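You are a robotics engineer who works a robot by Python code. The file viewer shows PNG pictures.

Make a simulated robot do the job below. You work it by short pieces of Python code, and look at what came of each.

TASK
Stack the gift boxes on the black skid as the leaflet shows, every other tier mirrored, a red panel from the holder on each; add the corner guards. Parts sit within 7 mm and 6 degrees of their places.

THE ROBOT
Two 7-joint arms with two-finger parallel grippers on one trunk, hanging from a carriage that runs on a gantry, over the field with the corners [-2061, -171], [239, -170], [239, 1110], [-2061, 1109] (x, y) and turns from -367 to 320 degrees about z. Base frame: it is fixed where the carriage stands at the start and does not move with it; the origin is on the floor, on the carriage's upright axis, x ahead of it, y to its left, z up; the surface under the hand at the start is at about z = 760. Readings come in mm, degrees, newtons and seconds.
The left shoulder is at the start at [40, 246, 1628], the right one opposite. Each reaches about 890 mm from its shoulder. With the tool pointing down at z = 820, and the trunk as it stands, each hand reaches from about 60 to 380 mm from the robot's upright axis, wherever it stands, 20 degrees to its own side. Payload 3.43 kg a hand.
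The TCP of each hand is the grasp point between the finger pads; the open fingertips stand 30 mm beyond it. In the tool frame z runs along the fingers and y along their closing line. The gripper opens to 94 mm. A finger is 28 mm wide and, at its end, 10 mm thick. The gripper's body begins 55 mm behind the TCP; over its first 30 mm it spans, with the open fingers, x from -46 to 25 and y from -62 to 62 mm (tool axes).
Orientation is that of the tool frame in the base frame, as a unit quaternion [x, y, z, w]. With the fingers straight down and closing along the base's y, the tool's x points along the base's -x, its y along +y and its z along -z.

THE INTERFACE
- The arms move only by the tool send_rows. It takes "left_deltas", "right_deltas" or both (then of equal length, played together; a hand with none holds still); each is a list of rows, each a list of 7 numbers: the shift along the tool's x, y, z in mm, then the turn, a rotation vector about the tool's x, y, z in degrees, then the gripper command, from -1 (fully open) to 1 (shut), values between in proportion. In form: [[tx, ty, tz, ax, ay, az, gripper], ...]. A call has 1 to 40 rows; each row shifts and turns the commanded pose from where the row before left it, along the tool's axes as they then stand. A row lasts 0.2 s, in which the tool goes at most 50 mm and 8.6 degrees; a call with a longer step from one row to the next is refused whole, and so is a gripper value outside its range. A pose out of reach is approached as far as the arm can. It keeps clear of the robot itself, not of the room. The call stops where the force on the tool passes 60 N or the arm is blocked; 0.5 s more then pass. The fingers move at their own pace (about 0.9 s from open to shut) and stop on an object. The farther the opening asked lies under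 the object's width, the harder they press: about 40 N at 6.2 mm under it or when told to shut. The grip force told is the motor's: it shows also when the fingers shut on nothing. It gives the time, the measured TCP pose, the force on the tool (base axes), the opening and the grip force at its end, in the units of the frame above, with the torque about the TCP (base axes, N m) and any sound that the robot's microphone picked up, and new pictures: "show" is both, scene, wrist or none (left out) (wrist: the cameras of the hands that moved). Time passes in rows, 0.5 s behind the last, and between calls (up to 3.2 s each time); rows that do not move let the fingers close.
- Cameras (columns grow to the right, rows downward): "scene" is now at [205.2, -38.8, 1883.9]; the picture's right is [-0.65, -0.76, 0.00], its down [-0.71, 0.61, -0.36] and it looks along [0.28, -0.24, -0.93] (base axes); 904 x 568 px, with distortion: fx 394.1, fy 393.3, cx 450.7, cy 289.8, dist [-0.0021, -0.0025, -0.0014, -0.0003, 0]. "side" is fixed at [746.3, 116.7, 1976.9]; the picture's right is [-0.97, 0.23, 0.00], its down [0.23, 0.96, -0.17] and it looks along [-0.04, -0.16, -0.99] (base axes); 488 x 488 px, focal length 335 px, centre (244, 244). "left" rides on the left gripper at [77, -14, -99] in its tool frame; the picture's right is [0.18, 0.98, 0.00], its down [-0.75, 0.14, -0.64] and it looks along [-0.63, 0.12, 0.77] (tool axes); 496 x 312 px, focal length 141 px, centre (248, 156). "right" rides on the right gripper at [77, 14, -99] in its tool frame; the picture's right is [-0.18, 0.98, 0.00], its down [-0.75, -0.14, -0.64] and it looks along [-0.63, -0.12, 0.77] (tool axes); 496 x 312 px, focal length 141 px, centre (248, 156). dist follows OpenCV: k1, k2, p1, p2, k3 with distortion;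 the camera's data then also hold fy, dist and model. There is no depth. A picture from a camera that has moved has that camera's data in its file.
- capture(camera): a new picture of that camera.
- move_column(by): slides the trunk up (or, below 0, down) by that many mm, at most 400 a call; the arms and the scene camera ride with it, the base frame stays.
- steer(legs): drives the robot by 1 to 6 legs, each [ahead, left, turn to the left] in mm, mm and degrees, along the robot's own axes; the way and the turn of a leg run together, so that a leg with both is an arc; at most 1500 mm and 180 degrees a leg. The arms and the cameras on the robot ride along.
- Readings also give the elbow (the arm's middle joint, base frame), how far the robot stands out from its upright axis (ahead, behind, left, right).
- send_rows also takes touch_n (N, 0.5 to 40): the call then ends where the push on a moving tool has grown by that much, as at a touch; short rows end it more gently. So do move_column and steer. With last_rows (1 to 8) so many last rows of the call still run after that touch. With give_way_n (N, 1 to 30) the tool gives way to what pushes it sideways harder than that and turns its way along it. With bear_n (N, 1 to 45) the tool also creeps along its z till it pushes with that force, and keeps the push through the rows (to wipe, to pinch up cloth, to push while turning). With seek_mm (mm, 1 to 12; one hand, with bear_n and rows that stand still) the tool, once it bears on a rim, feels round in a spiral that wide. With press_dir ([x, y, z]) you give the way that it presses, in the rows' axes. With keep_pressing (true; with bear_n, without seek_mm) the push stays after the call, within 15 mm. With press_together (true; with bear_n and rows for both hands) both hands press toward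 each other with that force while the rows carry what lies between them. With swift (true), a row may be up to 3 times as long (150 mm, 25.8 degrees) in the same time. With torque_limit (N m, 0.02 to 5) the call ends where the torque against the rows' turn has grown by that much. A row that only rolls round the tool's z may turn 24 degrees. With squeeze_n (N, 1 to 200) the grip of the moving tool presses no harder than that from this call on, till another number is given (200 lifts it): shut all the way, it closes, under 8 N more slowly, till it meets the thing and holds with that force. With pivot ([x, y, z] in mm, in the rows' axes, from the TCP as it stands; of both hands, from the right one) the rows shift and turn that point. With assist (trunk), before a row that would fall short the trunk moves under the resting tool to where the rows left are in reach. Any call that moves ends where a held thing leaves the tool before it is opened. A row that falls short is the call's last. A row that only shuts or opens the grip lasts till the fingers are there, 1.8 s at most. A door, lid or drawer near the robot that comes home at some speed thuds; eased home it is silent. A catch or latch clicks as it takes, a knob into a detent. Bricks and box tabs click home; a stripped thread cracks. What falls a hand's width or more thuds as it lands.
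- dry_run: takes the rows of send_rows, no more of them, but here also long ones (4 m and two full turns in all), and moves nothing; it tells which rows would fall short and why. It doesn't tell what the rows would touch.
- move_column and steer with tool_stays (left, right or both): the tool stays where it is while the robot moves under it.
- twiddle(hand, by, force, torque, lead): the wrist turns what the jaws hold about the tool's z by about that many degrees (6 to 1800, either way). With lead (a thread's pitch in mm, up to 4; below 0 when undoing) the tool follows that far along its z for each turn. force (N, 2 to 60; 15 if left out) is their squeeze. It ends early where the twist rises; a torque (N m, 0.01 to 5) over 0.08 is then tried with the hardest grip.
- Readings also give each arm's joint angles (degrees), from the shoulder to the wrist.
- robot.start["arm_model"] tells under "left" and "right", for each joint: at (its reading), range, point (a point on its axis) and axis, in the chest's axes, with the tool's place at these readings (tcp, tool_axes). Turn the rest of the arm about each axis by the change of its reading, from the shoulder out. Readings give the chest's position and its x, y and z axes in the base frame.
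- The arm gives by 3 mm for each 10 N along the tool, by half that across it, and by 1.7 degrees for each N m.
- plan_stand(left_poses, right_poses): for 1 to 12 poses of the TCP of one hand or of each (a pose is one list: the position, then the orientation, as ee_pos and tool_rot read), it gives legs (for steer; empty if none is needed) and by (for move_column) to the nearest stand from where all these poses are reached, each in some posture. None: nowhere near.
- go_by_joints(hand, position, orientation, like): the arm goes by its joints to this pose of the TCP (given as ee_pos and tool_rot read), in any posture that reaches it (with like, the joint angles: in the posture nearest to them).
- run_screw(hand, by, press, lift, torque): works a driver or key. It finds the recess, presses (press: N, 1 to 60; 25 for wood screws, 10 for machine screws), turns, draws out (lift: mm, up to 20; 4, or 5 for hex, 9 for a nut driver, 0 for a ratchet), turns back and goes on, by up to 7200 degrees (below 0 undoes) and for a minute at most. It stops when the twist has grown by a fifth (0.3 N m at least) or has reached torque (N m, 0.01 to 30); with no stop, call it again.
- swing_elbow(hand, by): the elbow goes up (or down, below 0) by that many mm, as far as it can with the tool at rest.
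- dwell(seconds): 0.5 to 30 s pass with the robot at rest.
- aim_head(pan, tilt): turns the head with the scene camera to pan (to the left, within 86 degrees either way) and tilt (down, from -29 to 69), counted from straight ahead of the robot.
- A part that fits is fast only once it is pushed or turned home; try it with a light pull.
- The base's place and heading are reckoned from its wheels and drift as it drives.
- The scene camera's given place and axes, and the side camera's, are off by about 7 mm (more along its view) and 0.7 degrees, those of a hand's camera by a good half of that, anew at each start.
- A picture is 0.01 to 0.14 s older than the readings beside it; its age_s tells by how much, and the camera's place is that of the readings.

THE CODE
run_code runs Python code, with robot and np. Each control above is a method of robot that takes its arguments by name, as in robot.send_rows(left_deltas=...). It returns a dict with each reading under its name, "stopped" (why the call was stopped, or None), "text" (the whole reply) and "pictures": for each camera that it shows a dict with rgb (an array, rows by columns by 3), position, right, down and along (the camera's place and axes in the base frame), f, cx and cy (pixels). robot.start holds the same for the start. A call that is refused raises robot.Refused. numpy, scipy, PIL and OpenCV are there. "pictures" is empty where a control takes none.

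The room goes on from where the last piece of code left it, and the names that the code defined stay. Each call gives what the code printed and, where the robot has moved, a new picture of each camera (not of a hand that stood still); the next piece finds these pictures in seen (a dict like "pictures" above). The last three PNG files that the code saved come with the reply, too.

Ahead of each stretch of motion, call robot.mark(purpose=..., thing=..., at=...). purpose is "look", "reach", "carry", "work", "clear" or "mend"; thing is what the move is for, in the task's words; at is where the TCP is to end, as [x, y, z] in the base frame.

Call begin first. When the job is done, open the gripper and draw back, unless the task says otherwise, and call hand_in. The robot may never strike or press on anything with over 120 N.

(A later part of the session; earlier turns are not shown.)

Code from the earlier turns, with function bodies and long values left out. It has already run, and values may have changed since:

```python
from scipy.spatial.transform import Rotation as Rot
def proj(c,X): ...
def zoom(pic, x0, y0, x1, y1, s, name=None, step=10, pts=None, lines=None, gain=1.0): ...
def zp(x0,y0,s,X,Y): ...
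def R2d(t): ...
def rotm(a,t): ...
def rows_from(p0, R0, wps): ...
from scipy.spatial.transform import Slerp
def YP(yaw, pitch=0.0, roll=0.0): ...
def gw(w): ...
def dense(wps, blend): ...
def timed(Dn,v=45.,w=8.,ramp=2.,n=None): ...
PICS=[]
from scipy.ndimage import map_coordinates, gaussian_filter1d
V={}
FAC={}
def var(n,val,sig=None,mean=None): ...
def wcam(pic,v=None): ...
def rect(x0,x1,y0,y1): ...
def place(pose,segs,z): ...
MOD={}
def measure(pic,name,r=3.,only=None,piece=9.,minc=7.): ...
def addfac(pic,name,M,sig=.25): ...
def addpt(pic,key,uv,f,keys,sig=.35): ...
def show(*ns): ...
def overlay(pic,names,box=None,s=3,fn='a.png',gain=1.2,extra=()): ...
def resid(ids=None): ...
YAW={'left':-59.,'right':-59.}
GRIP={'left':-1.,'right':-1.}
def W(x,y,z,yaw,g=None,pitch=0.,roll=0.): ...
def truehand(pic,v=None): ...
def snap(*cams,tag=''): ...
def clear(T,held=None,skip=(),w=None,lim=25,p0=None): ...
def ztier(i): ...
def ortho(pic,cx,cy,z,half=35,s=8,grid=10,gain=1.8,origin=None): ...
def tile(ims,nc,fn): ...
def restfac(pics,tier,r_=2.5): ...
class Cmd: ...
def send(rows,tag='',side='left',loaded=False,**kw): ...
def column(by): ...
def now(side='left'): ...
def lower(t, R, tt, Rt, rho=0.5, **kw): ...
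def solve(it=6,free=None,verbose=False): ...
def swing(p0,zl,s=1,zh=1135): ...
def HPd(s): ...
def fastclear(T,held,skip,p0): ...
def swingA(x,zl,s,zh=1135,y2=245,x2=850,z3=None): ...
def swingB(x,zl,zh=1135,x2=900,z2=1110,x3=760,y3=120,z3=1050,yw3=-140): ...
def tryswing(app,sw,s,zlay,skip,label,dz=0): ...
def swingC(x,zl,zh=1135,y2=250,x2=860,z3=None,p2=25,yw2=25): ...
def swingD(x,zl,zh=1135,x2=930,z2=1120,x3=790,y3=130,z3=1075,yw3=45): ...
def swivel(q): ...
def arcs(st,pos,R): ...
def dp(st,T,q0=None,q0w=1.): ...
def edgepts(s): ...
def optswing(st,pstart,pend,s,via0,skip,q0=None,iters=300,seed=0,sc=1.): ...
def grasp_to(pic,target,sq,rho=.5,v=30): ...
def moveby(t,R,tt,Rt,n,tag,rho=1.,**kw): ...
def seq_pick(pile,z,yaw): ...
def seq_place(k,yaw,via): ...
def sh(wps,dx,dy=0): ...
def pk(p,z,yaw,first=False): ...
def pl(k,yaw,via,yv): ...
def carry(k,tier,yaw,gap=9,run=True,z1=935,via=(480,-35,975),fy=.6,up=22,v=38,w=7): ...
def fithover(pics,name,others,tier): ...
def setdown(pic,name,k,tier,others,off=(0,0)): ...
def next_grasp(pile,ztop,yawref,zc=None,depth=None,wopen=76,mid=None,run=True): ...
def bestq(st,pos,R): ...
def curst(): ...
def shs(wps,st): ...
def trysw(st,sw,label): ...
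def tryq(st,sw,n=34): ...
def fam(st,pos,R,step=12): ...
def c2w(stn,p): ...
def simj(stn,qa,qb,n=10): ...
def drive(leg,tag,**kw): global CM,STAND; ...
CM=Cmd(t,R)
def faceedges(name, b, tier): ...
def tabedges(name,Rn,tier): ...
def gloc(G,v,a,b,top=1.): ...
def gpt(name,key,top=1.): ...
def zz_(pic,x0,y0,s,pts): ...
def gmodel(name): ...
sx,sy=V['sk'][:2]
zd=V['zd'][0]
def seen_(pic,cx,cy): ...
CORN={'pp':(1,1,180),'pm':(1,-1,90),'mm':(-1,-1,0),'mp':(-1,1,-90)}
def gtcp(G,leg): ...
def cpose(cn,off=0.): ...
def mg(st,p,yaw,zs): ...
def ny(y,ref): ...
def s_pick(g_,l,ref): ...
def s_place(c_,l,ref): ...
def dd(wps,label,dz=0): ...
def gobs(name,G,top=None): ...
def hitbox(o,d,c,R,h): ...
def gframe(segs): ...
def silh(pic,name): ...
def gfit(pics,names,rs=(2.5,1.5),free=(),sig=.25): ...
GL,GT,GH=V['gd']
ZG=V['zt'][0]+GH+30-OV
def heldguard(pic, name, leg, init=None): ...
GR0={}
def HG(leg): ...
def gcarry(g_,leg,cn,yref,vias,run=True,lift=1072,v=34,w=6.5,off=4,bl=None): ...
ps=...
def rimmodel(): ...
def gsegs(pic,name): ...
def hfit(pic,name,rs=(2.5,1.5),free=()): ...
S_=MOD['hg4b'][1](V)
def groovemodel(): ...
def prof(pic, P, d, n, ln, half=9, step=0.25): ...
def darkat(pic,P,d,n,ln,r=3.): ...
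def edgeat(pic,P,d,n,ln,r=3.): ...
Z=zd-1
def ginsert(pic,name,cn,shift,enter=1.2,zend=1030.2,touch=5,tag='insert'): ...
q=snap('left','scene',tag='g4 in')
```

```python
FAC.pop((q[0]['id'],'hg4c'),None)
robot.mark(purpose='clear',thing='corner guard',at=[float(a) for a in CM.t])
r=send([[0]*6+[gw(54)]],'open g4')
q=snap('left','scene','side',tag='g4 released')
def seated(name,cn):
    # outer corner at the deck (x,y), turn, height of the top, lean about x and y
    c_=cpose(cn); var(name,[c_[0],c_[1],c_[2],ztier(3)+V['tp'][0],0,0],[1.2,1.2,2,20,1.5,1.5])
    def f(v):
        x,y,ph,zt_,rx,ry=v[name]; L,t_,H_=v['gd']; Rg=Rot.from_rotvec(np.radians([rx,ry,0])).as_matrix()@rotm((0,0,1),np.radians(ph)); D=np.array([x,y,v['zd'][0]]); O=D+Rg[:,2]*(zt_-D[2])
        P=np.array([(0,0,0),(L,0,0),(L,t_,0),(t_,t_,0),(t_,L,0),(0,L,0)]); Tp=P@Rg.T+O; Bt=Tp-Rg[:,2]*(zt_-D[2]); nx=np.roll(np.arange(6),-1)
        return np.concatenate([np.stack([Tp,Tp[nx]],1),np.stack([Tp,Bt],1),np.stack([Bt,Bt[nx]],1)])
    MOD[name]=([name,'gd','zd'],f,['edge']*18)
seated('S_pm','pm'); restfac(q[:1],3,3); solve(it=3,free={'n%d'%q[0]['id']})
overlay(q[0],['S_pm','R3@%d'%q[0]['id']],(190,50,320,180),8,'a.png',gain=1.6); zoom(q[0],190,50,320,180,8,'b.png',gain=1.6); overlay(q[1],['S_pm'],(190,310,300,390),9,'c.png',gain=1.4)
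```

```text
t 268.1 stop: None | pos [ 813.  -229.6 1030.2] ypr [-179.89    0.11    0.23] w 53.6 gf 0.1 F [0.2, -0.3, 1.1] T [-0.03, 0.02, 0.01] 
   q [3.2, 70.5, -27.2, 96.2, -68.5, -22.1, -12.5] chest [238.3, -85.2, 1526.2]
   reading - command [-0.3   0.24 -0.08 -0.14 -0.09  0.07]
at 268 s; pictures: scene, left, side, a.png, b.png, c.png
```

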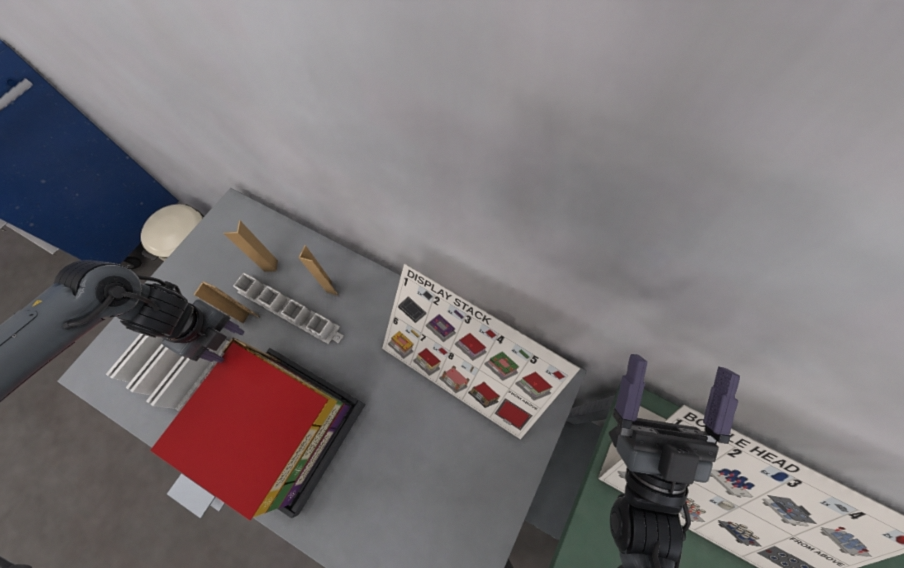

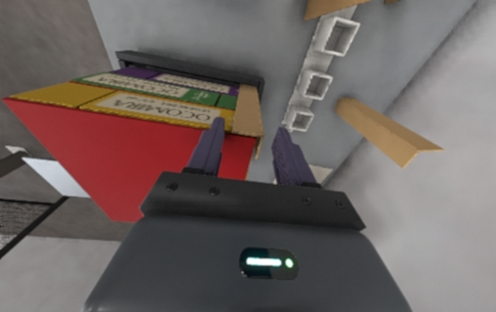

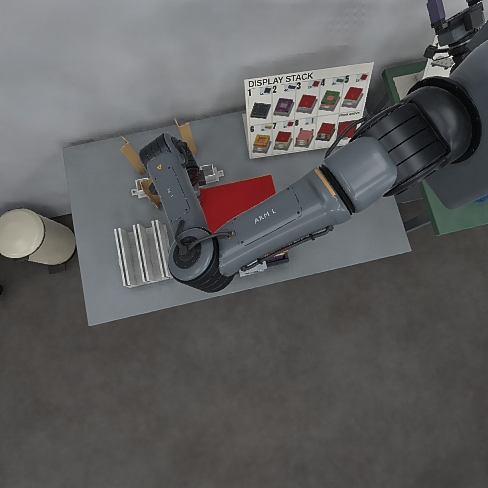

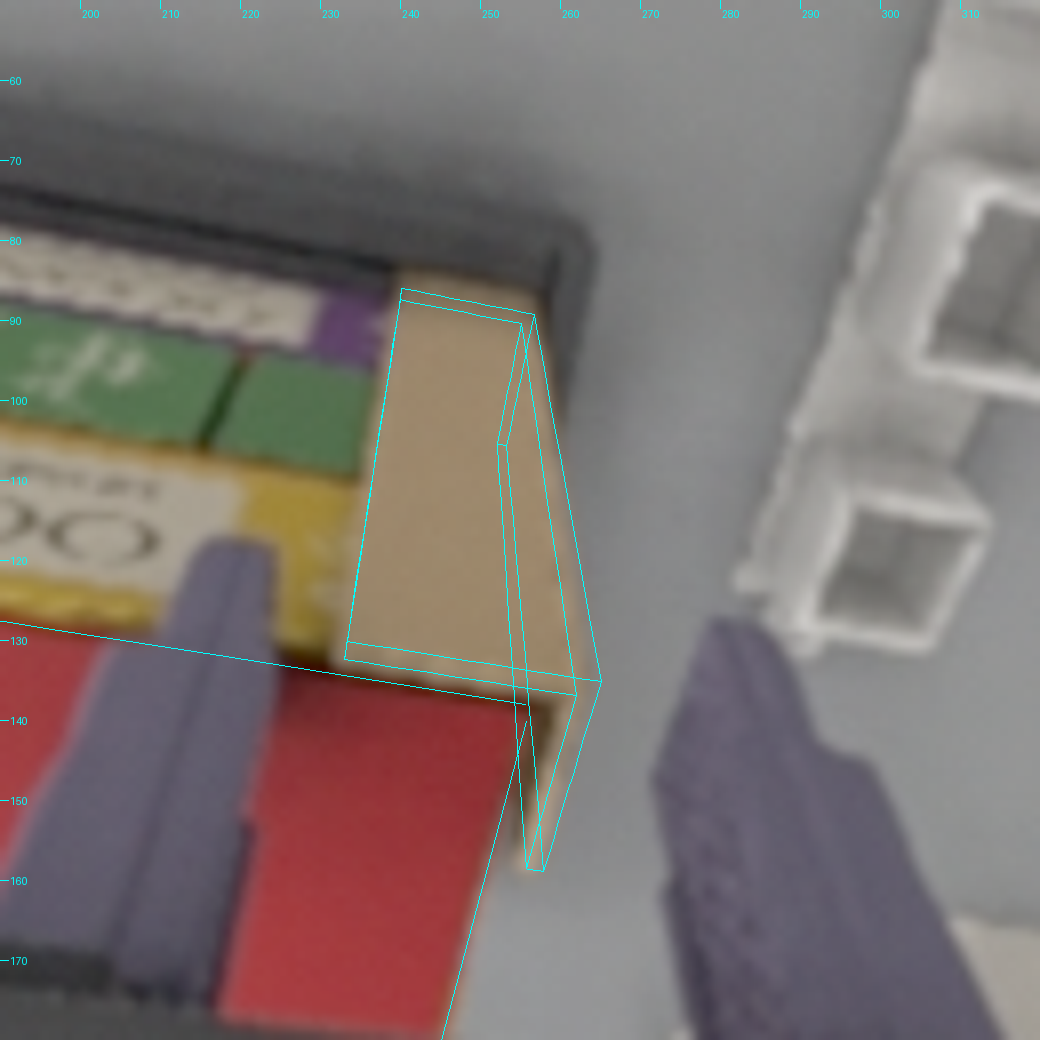

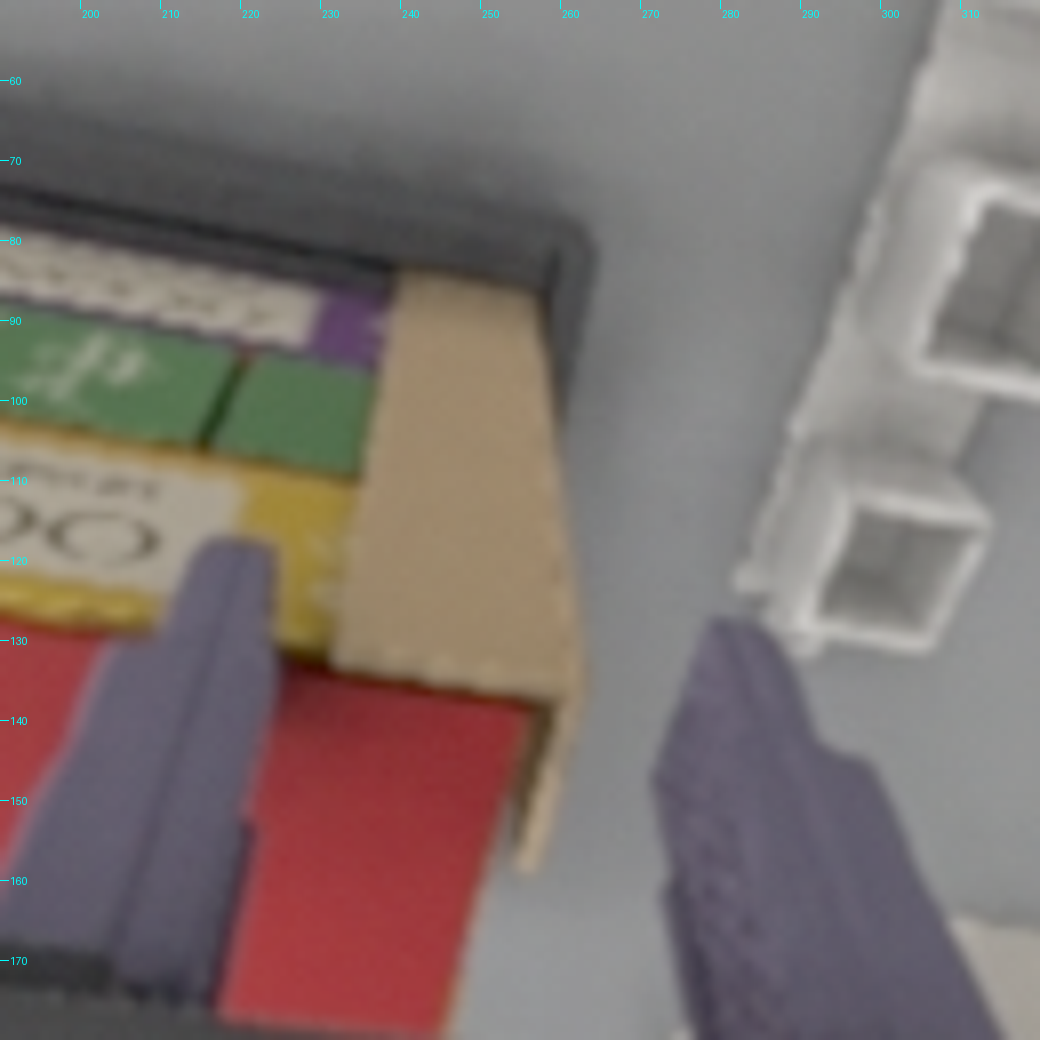

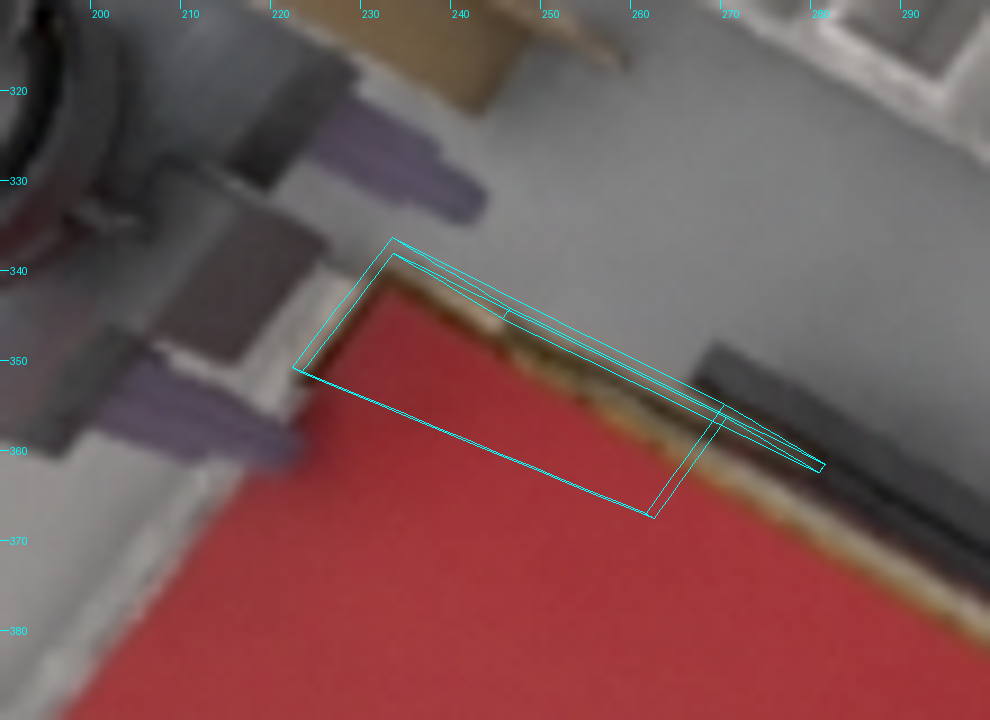

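```python
def sfit(pics,name,rs=(3,2,1.5)):
    for r_ in rs:
        for p_ in pics:
            on=[i for i in silh(p_,name) if i<12]
            if p_['cam']!='left': on=[i for i in on if i<6]
            addfac(p_,name,measure(p_,name,r=r_ if p_['cam']=='left' else min(r_,2),only=on,minc=10,piece=6),sig=.3)
        solve(it=4,free={name})
    show(name); x,y,ph,zt_,rx,ry=V[name]; S_=MOD[name][1](V); cn=name[-2:]; mid=S_[6,1]+(S_[6,0]-S_[6,1])*(zt_-GH/2-zd)/(zt_-zd)
    print('   top above the panel',round(zt_-ztier(3)-V['tp'][0],1),'| corner off its place: deck',(S_[6,1,:2]-cpose(cn)[:2]).round(1),'top',(S_[6,0,:2]-cpose(cn)[:2]).round(1),'turn',round(ph-cpose(cn)[2],1))
sfit(q[:1],'S_pm'); resid([q[0]['id']])
tile([overlay(q[0],['S_pm'],(210,70,290,170),8,None,gain=1.6),overlay(q[1],['S_pm'],(205,315,285,395),8,None,gain=1.4)],2,'a.png')
```

```text
S_pm [ 816.6  -245.75   89.68  998.43   -0.46   -0.14] +- [ 0.95  0.4   1.99 20.    0.18  0.45]
   top above the panel -0.0 | corner off its place: deck [1.3 0.5] top [0.8 2. ] turn -0.3
(156, 'R3@156') 29 0.94; (156, 'S_pm') 14 0.61;
at 268 s; pictures: a.png
```

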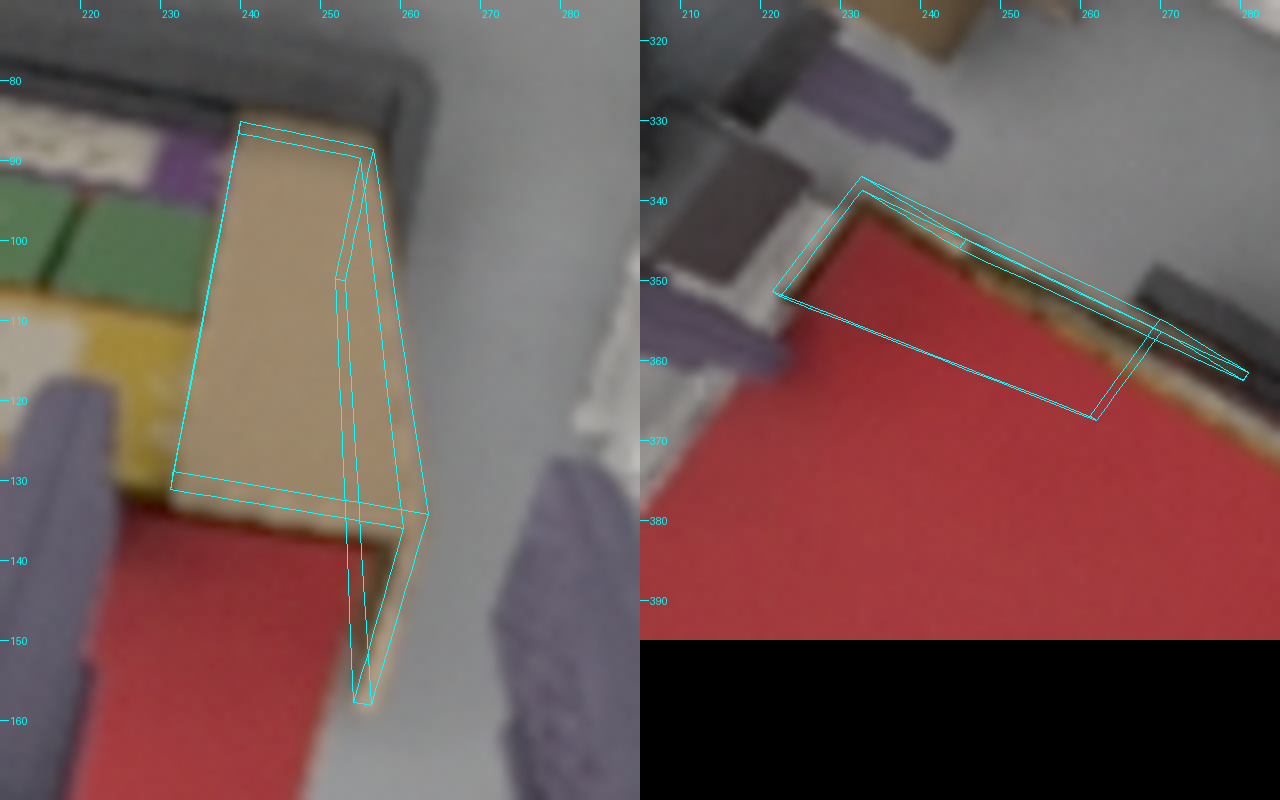

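```python
def sfit(pics,name,rs=(3.5,2,1.5),top=(2,)):
    for r_ in rs:
        for p_ in pics:
            on=sorted(set([i for i in silh(p_,name) if i<12])|set(top if p_ is pics[0] else ()))
            ob=globals()['obbs']; globals()['obbs']=lambda pic:[o for o in ob(pic) if o[0] in('f','g','a','c')]
            try: M=measure(p_,name,r=r_ if p_['cam']=='left' else min(r_,2),only=on,minc=10,piece=6)
            finally: globals()['obbs']=ob
            addfac(p_,name,M,sig=.3)
        solve(it=4,free={name})
    print('   edges',{int(i):int((M[:,0]==i).sum()) for i in set(M[:,0])} if len(M) else None)
    show(name); x,y,ph,zt_,rx,ry=V[name]; S_=MOD[name][1](V); cn=name[-2:]
    print('   top above the panel',round(zt_-ztier(3)-V['tp'][0],1),'| corner off its place: deck',(S_[6,1,:2]-cpose(cn)[:2]).round(1),'top',(S_[6,0,:2]-cpose(cn)[:2]).round(1),'turn',round(ph-cpose(cn)[2],1))
addpt(q[0],'Sb',zp(190,50,8,527,872),lambda v:(MOD['S_pm'][1](v)[4,0]+MOD['S_pm'][1](v)[5,0])/2,['S_pm'],sig=.5)
sfit(q[:1],'S_pm'); resid([q[0]['id']])
tile([overlay(q[0],['S_pm'],(210,70,290,170),8,None,gain=1.6),overlay(q[1],['S_pm'],(205,315,285,395),8,None,gain=1.4)],2,'a.png')
```

```text
edges {2: 3, 6: 7, 7: 7}
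S_pm [ 816.93 -245.65   90.64 1000.51   -0.4    -0.4 ] +- [0.91 0.39 0.87 1.11 0.17 0.39]
   top above the panel 2.1 | corner off its place: deck [1.6 0.6] top [0.3 1.9] turn 0.7
(156, 'R3@156') 29 0.94; (156, 'S_pm') 17 0.55;
at 268 s; pictures: a.png
```

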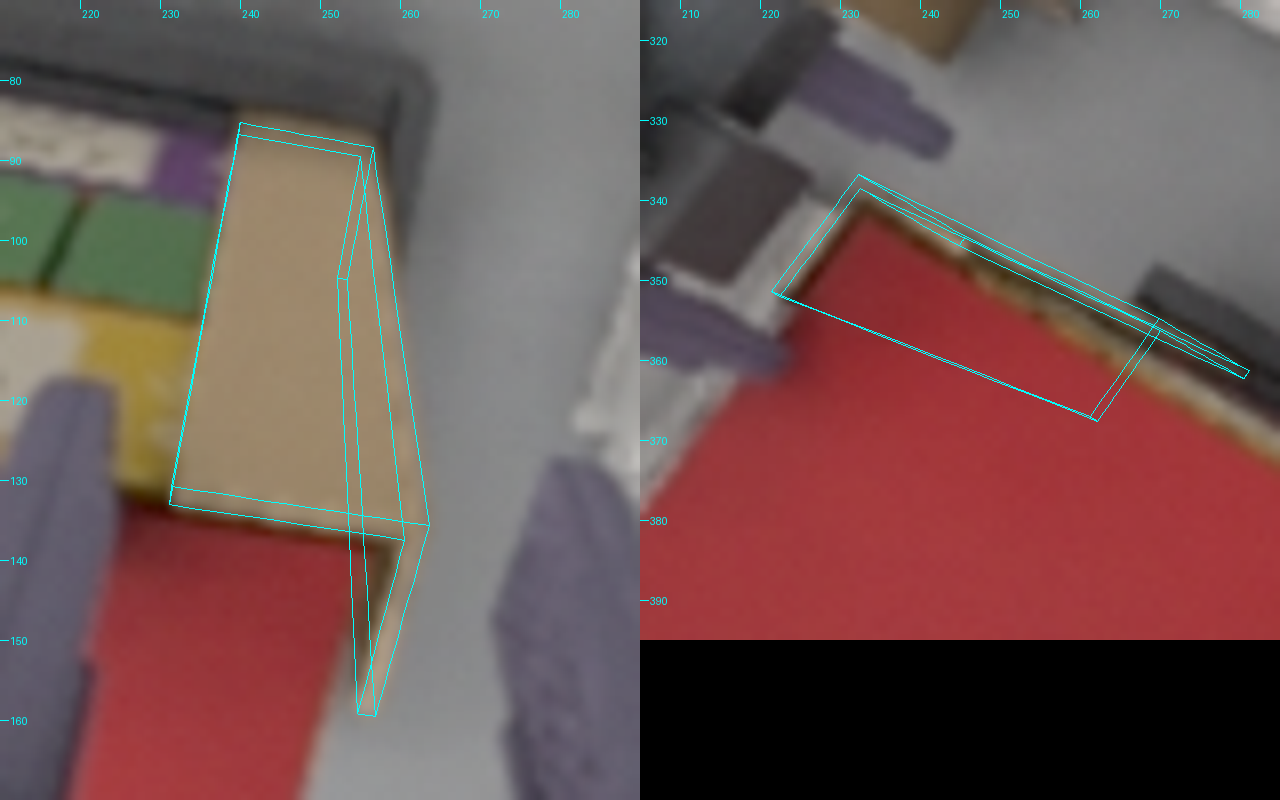

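```python
def gseatobs(cn): gobs('S'+cn,cpose(cn),ztier(3)+V['tp'][0]+1)
gseatobs('pm')
def gpick(g_,leg,yref,vias=(),up=1056,run=True,v=36):
    p,yw=gtcp(V[g_],leg); yw=ny(yw,yref); g=gw(54); p0=now()
    wps=([W(p0[0],p0[1],up,p0[3],g)] if up else [])+[list(w_[:6])+[g] for w_ in vias]+[W(*p,1056,yw,g),W(*p,ZG,yw,g)]
    Dn=dense([p0]+wps,([18] if up else [])+[60]*len(vias)+[24]); T=timed(Dn,v,7.5,3.)
    rows=rows_from(p0[:3],CM.R,[(t[:3],YP(*t[3:6]),g) for t in T]); res=clear(T[1:],p0=T[0]); d=robot.dry_run(left_deltas=rows)['text']; print(len(rows),d,T[-5:,:4].round().tolist())
    if 'every row' not in d or not run: return False
    robot.mark(purpose='reach',thing='corner guard',at=[float(p[0]),float(p[1]),float(ZG)]); YAW['left']=yw
    r=send(rows+[[0]*6+[g],[0]*6+[1.]],'grasp '+g_,squeeze_n=28); return r['stopped'] is None and 32<r['left_width']<36
gobs('G_3',V['G_3'])
ok=gpick('G_3','A',-175); print(ok)
q=snap('left',tag='grip g3'); heldguard(q,'hg3a','A'); hfit(q,'hg3a'); show('hg3a'); overlay(q,['hg3a'],(200,50,310,190),6,'a.png')
```

```text
clearance: [(9.6, 'hand', 'G_3b', (966, -297, 1007)), (9.7, 'hand', 'G_3a', (966, -297, 1007)), (11.7, 'hand', 'sheet3', (815, -229, 1039)), (13.9, 'hand', 'Spma', (815, -229, 1039)), (14.6, 'hand', 'Spmb', (815, -229, 1039)), (15.8, 'hand', 'B3_0', (815, -229, 1039))]
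10 every row is in reach [[938.0, -284.0, 1056.0, -175.0], [965.0, -296.0, 1044.0, -174.0], [967.0, -297.0, 1016.0, -174.0], [967.0, -297.0, 999.0, -174.0], [967.0, -297.0, 993.0, -174.0]]
t 272.8 stop: None | pos [ 967.3 -296.8  994.3] ypr [-174.04   -0.23   -0.01] w 34.0 gf 23.4 F [0.0, 0.2, 1.0] T [0.01, 0.0, 0.0] 
   q [41.2, 51.0, -44.3, 34.5, -67.9, -18.6, -46.3] chest [238.3, -85.2, 1527.1]
   reading - command [ 1.61  0.87  1.32 -0.23 -0.01  0.2 ]
True
   edges {2: 4, 6: 6, 7: 5, 8: 5, 12: 2}
hg3a [ 1.65 17.85 15.06  0.24 -0.36 -0.15] +- [0.61 0.25 0.94 0.13 0.18 0.68]
at 273 s; pictures: scene, left, side, a.png
```

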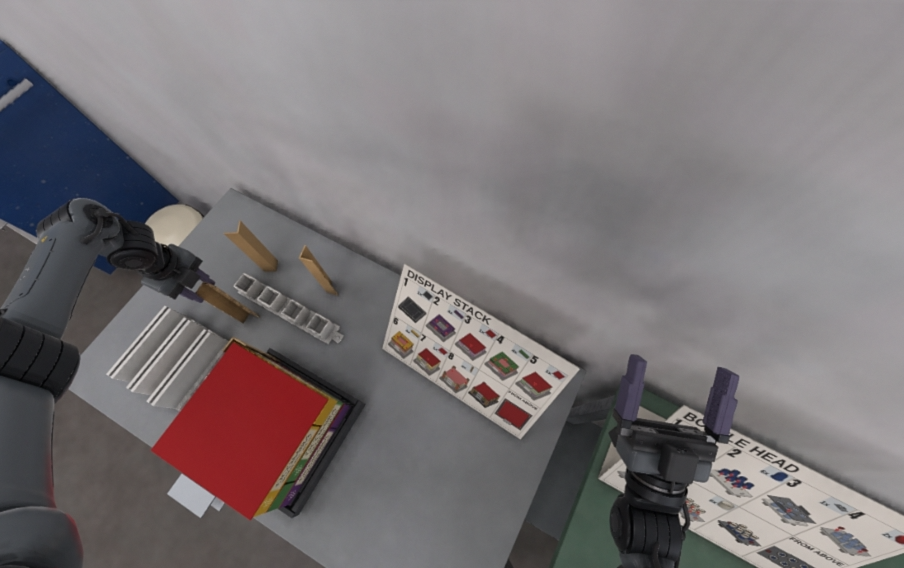

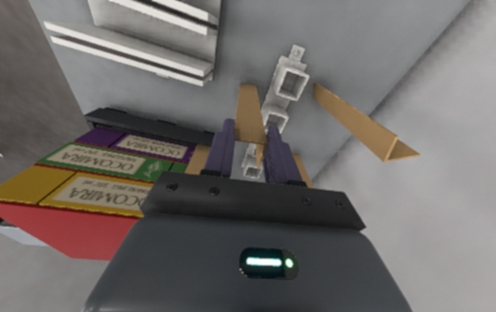

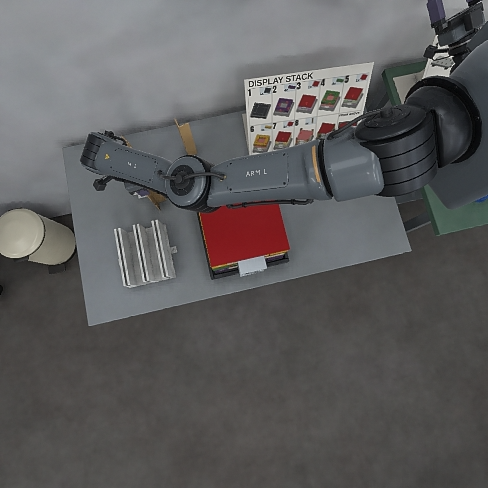

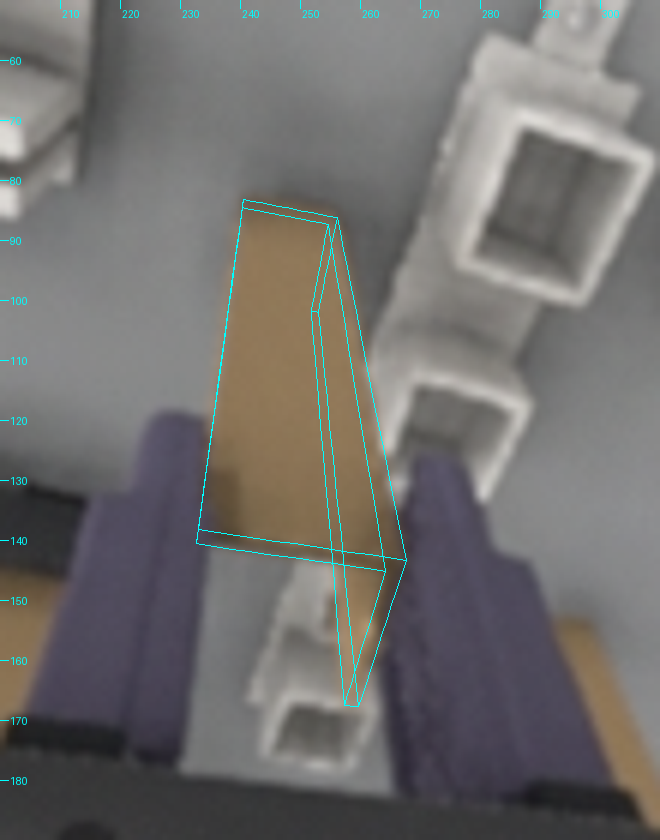

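```python
vias=[W(850,-312,1074,-195),W(660,-312,1074,-250)]
p0=now(); pm_,_=gtcp(cpose('mm'),'A')
rest=[W(*gtcp(cpose('mm',24),'A')[0],1068,-270),W(*pm_,1062,-270),W(*pm_,1029,-270),W(*pm_,1062,-270)]+s_pick('G_2','B',-167)+[W(885,-300,1074,-175),W(885,30,1074,-180)]+s_place('pp','B',-180)
def ddz(wps,label,dz):
    rows=rows_from(CM.t,CM.R,[(np.array(w_[:3])-[0,0,dz],YP(*w_[3:6]),1) for w_ in wps]); d=robot.dry_run(left_deltas=rows)['text']; print(label,d[:200]); return 'every row' in d
if ddz(vias+rest,'at +62',62):
    robot.mark(purpose='carry',thing='corner guard',at=[float(pm_[0]),float(pm_[1]),1030.])
    r=column(62)
    if r['stopped'] is None and gcarry('G_3','A','mm',-270,vias,lift=None):
        ps=snap('left','scene','side',tag='hover g3')
        heldguard(ps[0],'hg3b','A',V['hg3a']); hfit(ps[0],'hg3b'); show('hg3b'); restfac(ps[:1],3,3); solve(it=3,free={'n%d'%ps[0]['id']}); resid([ps[0]['id']])
        overlay(ps[0],['hg3b','rim','R3@%d'%ps[0]['id']],(200,40,380,175),7,'a.png',gain=1.8); print((MOD['hg3b'][1](V)[12:18,0]-[sx,sy,zd]).round(1))
        ortho(ps[0],sx-110,sy-115,zd,half=45,s=10,gain=2.4).save('b.png')
```

```text
at +62 every row is in reach
t 274.1 stop: None | pos [ 965.2 -297.7 1055.3] ypr [-174.04   -0.23   -0.01] w 34.0 gf 23.0 F [-0.2, -0.2, 0.1] T [-0.02, -0.01, 0.0] 
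   q [41.5, 50.9, -44.7, 34.2, -67.9, -18.4, -46.3] chest [238.7, -84.3, 1589.1]
   reading - command [-0.74 -0.15  0.05 -0.21 -0.    0.17]
   clearance: [(6.6, 'held', 'sheet3', (576, -248, 1061)), (6.8, 'held', 'B3_3', (576, -248, 1061)), (6.8, 'held', 'sheet1', (576, -248, 1061)), (7.8, 'held', 'B1_3', (576, -248, 1061)), (8.0, 'held', 'B2_2', (576, -248, 1061)), (9.4, 'held', 'sheet2', (576, -248, 1061)), (10.0, 'held', 'skid', (576, -248, 1061))]
19 every row is in reach
t 278.2 stop: None | pos [ 576.7 -249.3 1063.5] ypr [90.    0.08 -0.08] w 34.0 gf 23.5 F [-0.4, 0.5, -0.6] T [-0.02, 0.02, 0.02] 
   q [23.8, 56.0, -64.2, 115.0, -70.6, -42.7, -67.1] chest [238.8, -84.3, 1589.1]
   reading - command [ 1.3   0.41  1.88  0.08 -0.08 -0.01]
   edges {2: 4, 6: 7, 7: 5, 8: 5, 12: 2}
hg3b [ 2.64 16.94 13.51  0.39  0.12 -0.1 ] +- [0.06 0.21 0.25 0.12 0.09 0.18]
(160, 'hg3b') 23 0.83; (160, 'R3@160') 9 0.60; 
[[-128.9 -130.9   10.5]
 [ -94.1 -130.8   10.7]
 [ -94.1 -128.1   10.7]
 [-126.1 -128.1   10.5]
 [-126.2  -96.1   10.5]
 [-129.   -96.1   10.5]]
at 278 s; pictures: scene, right, left, side, a.png, b.png
```

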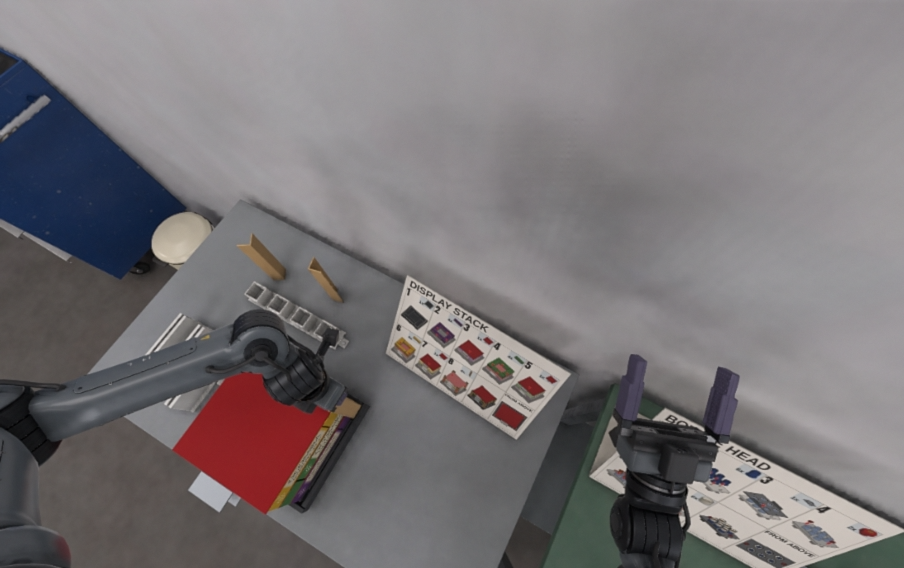

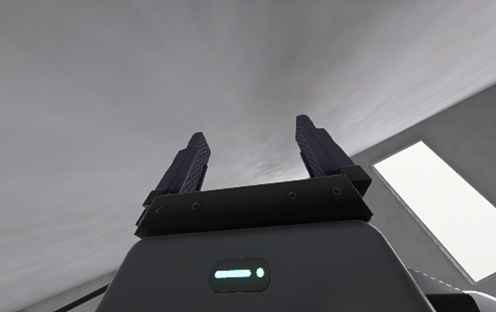

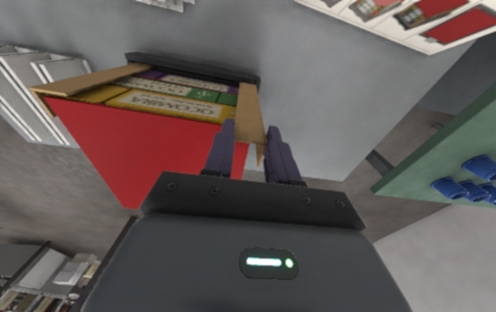

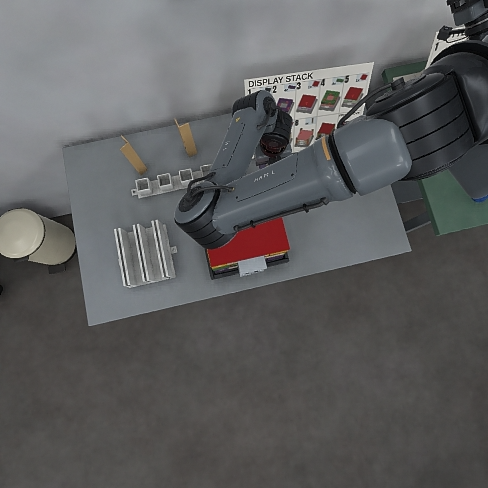

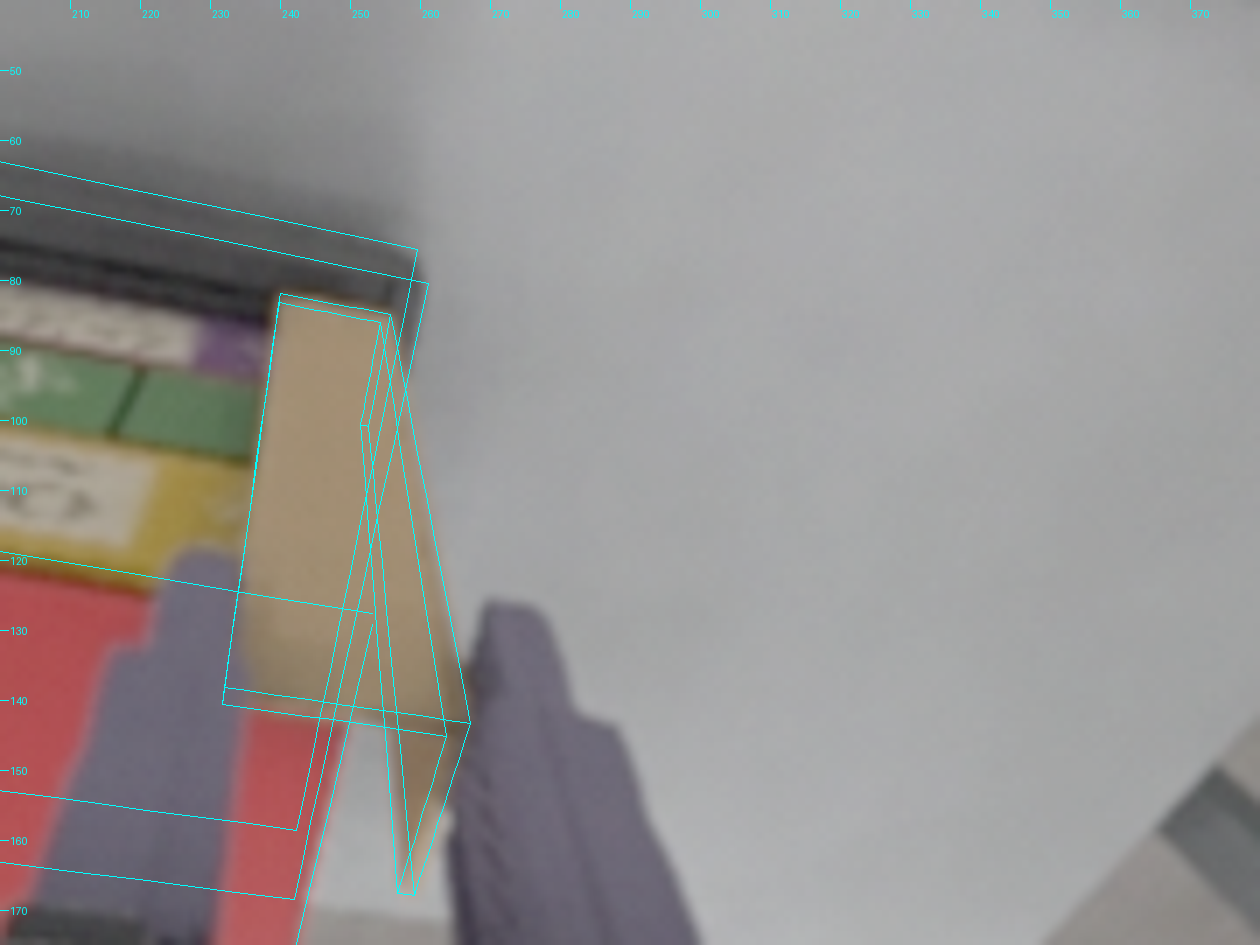

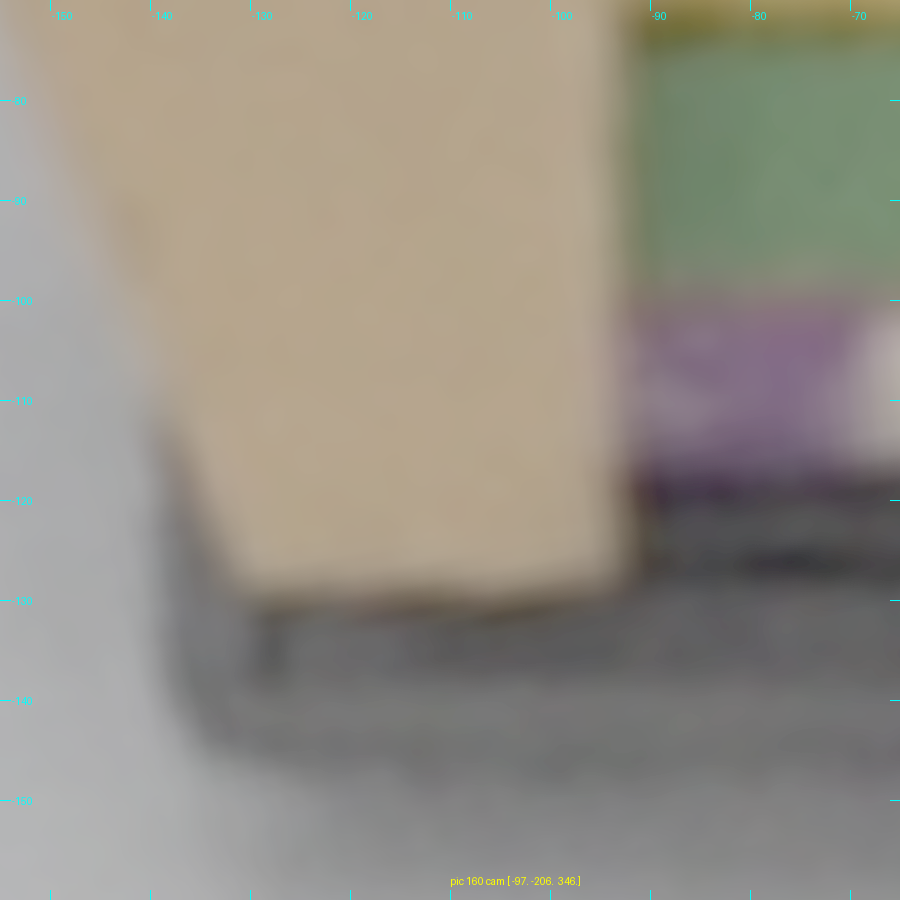

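```python
def rimshift(pic,k,leg):
    n=np.r_[R2d(90*k)@[1,0],0]; d=np.r_[R2d(90*k)@[0,1],0]; C=np.array([sx,sy,zd]); s_=-1 if leg=='A' else 1; dz=np.array([0,0,-1.])
    gr=[darkat(pic,C+128.5*n+u*s_*d+dz,d,n,24,r=3.5) for u in (75,50,20,-20)]; ed=[edgeat(pic,C+139.8*n+u*s_*d,d,n,30,r=3.5) for u in (110,75,40,0)]
    sd_=edgeat(pic,C+131*n+139.7*s_*d,n,d,12,r=4.5); cg=darkat(pic,C+135*n-128.5*d+dz,n,d,5,r=4.5) if leg=='A' else (np.nan,0)
    print('   groove',np.round(gr,1).tolist(),'top edge',np.round(ed,1).tolist(),'| side edge',np.round(sd_,1),'corner groove',np.round(cg,1))
    a=np.median([g_[0] for g_ in gr]); b=np.nanmean([sd_[0],cg[0]]); return (a*n+b*d)[:2]
print(rimshift(PICS[151],0,'A')); shift=rimshift(ps[0],3,'A'); print(shift)
S_=MOD['hg3b'][1](V); print('foot edge',np.round(edgeat(ps[0],(S_[12,0]+S_[12,1])/2,(1,0,0),(0,-1,0),22),2))
seated('S_pm2_pm','pm'); V['S_pm2_pm']=V['S_pm'].copy()
overlay(ps[0],['S_pm'],(20,50,160,115),9,'a.png',gain=1.4)
```

```text
groove [[1.7, 3.9], [1.7, 4.1], [1.5, 4.6], [1.6, 4.8]] top edge [[1.6, 2.9], [1.9, 2.0], [1.7, 1.4], [1.8, 1.4]] | side edge [-0.2  7.5] corner groove [-0.   3.5]
[ 1.65 -0.1 ]
   groove [[-1.9, 3.1], [-2.0, 3.8], [-2.0, 3.7], [-1.9, 4.0]] top edge [[-1.4, 4.0], [-1.2, 3.1], [-0.8, 2.1], [-1.2, 2.0]] | side edge [ 0.4 11.5] corner groove [0.5 3.8]
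[0.46 1.95]
foot edge [ 0.15 15.15]
at 278 s; pictures: a.png
```

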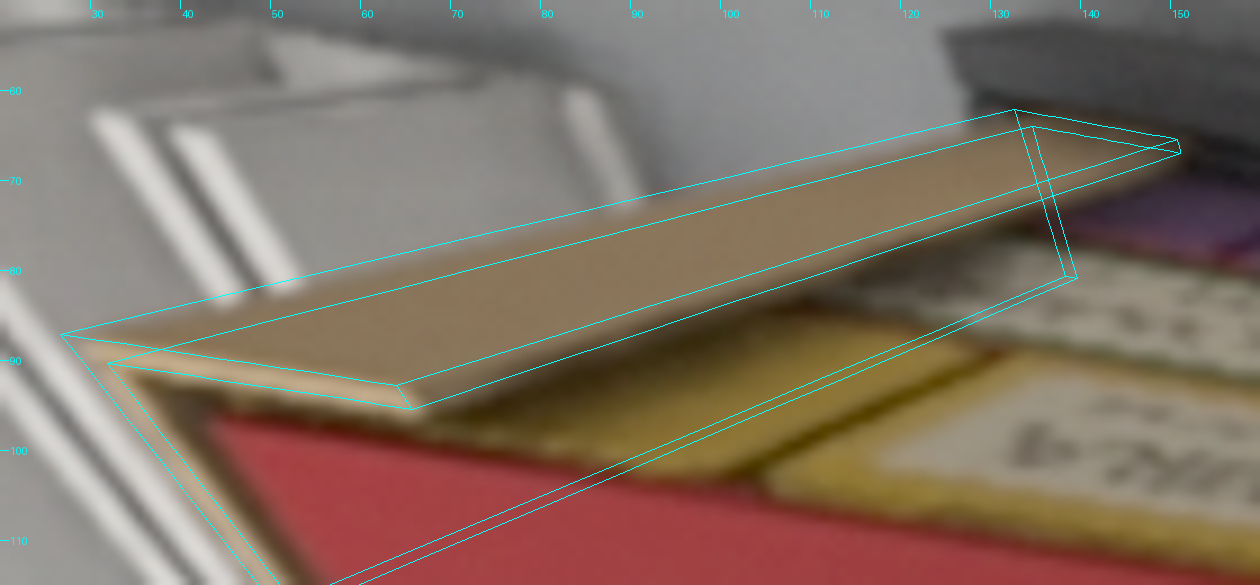

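```python
def gfinish(r,cn,leg,hname):
    q=snap('left',tag='in '+cn); heldguard(q,hname+'c',leg,V[hname]); 
    ok=r['stopped'] is None and r['left_ee_pos'][2]<1034
    if not ok: overlay(q,[hname+'c'],(190,40,320,170),8,'a.png',gain=1.6); print('NOT IN'); return None
    robot.mark(purpose='clear',thing='corner guard',at=[float(a) for a in CM.t])
    r=send([[0]*6+[gw(54)]],'open '+cn); q2=snap('left','scene','side',tag='released '+cn)
    seated('S_'+cn,cn); restfac(q2[:1],3,4); solve(it=3,free={'n%d'%q2[0]['id']}); sfit(q2[:1],'S_'+cn,top=(2,) if leg=='A' else (3,)); gseatobs(cn)
    tile([overlay(q,[hname+'c'],(200,60,300,180),7,None,gain=1.5),overlay(q2[0],['S_'+cn,'R3@%d'%q2[0]['id']],(200,60,300,180),7,None,gain=1.5)],2,'a.png'); return q2
r=ginsert(ps[0],'hg3b','mm',np.array([.45,1.7]))
q=gfinish(r,'mm','A','hg3b')
```

```text
turn [ 0.1   0.3  -0.16]
   shift [3.2 4.9] foot height 10.5 end depth -20.8 entry z 1051.0 lag [-0.3  0.3  0. ]
t 281.1 stop: None | pos [ 579.2 -242.6 1030.8] ypr [90.   -0.08  0.08] w 34.0 gf 23.0 F [0.1, -1.0, -0.2] T [-0.17, -0.07, -0.01] 
   q [21.0, 55.8, -65.6, 110.7, -62.6, -43.3, -74.6] chest [238.8, -84.4, 1589.1]
   reading - command [-0.65  0.56 -0.08 -0.18 -0.23  0.16]
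t 281.8 stop: None | pos [ 579.1 -242.3 1030.7] ypr [90.   -0.08  0.08] w 54.1 gf 0.0 F [0.1, -0.1, 0.6] T [-0.01, 0.01, -0.02] 
   q [21.0, 55.8, -65.6, 110.7, -62.6, -43.4, -74.6] chest [238.8, -84.3, 1589.1]
   reading - command [-0.64  0.77 -0.12 -0.17 -0.22  0.15]
   edges {2: 3, 6: 7, 7: 7}
S_mm [ 563.96 -247.26   -0.05 1000.59   -0.59    0.19] +- [0.4  0.95 1.45 1.39 0.44 0.17]
   top above the panel 2.2 | corner off its place: deck [ 0.8 -1.1] top [1.4 0.8] turn -0.0
at 282 s; pictures: scene, left, side, a.png
```

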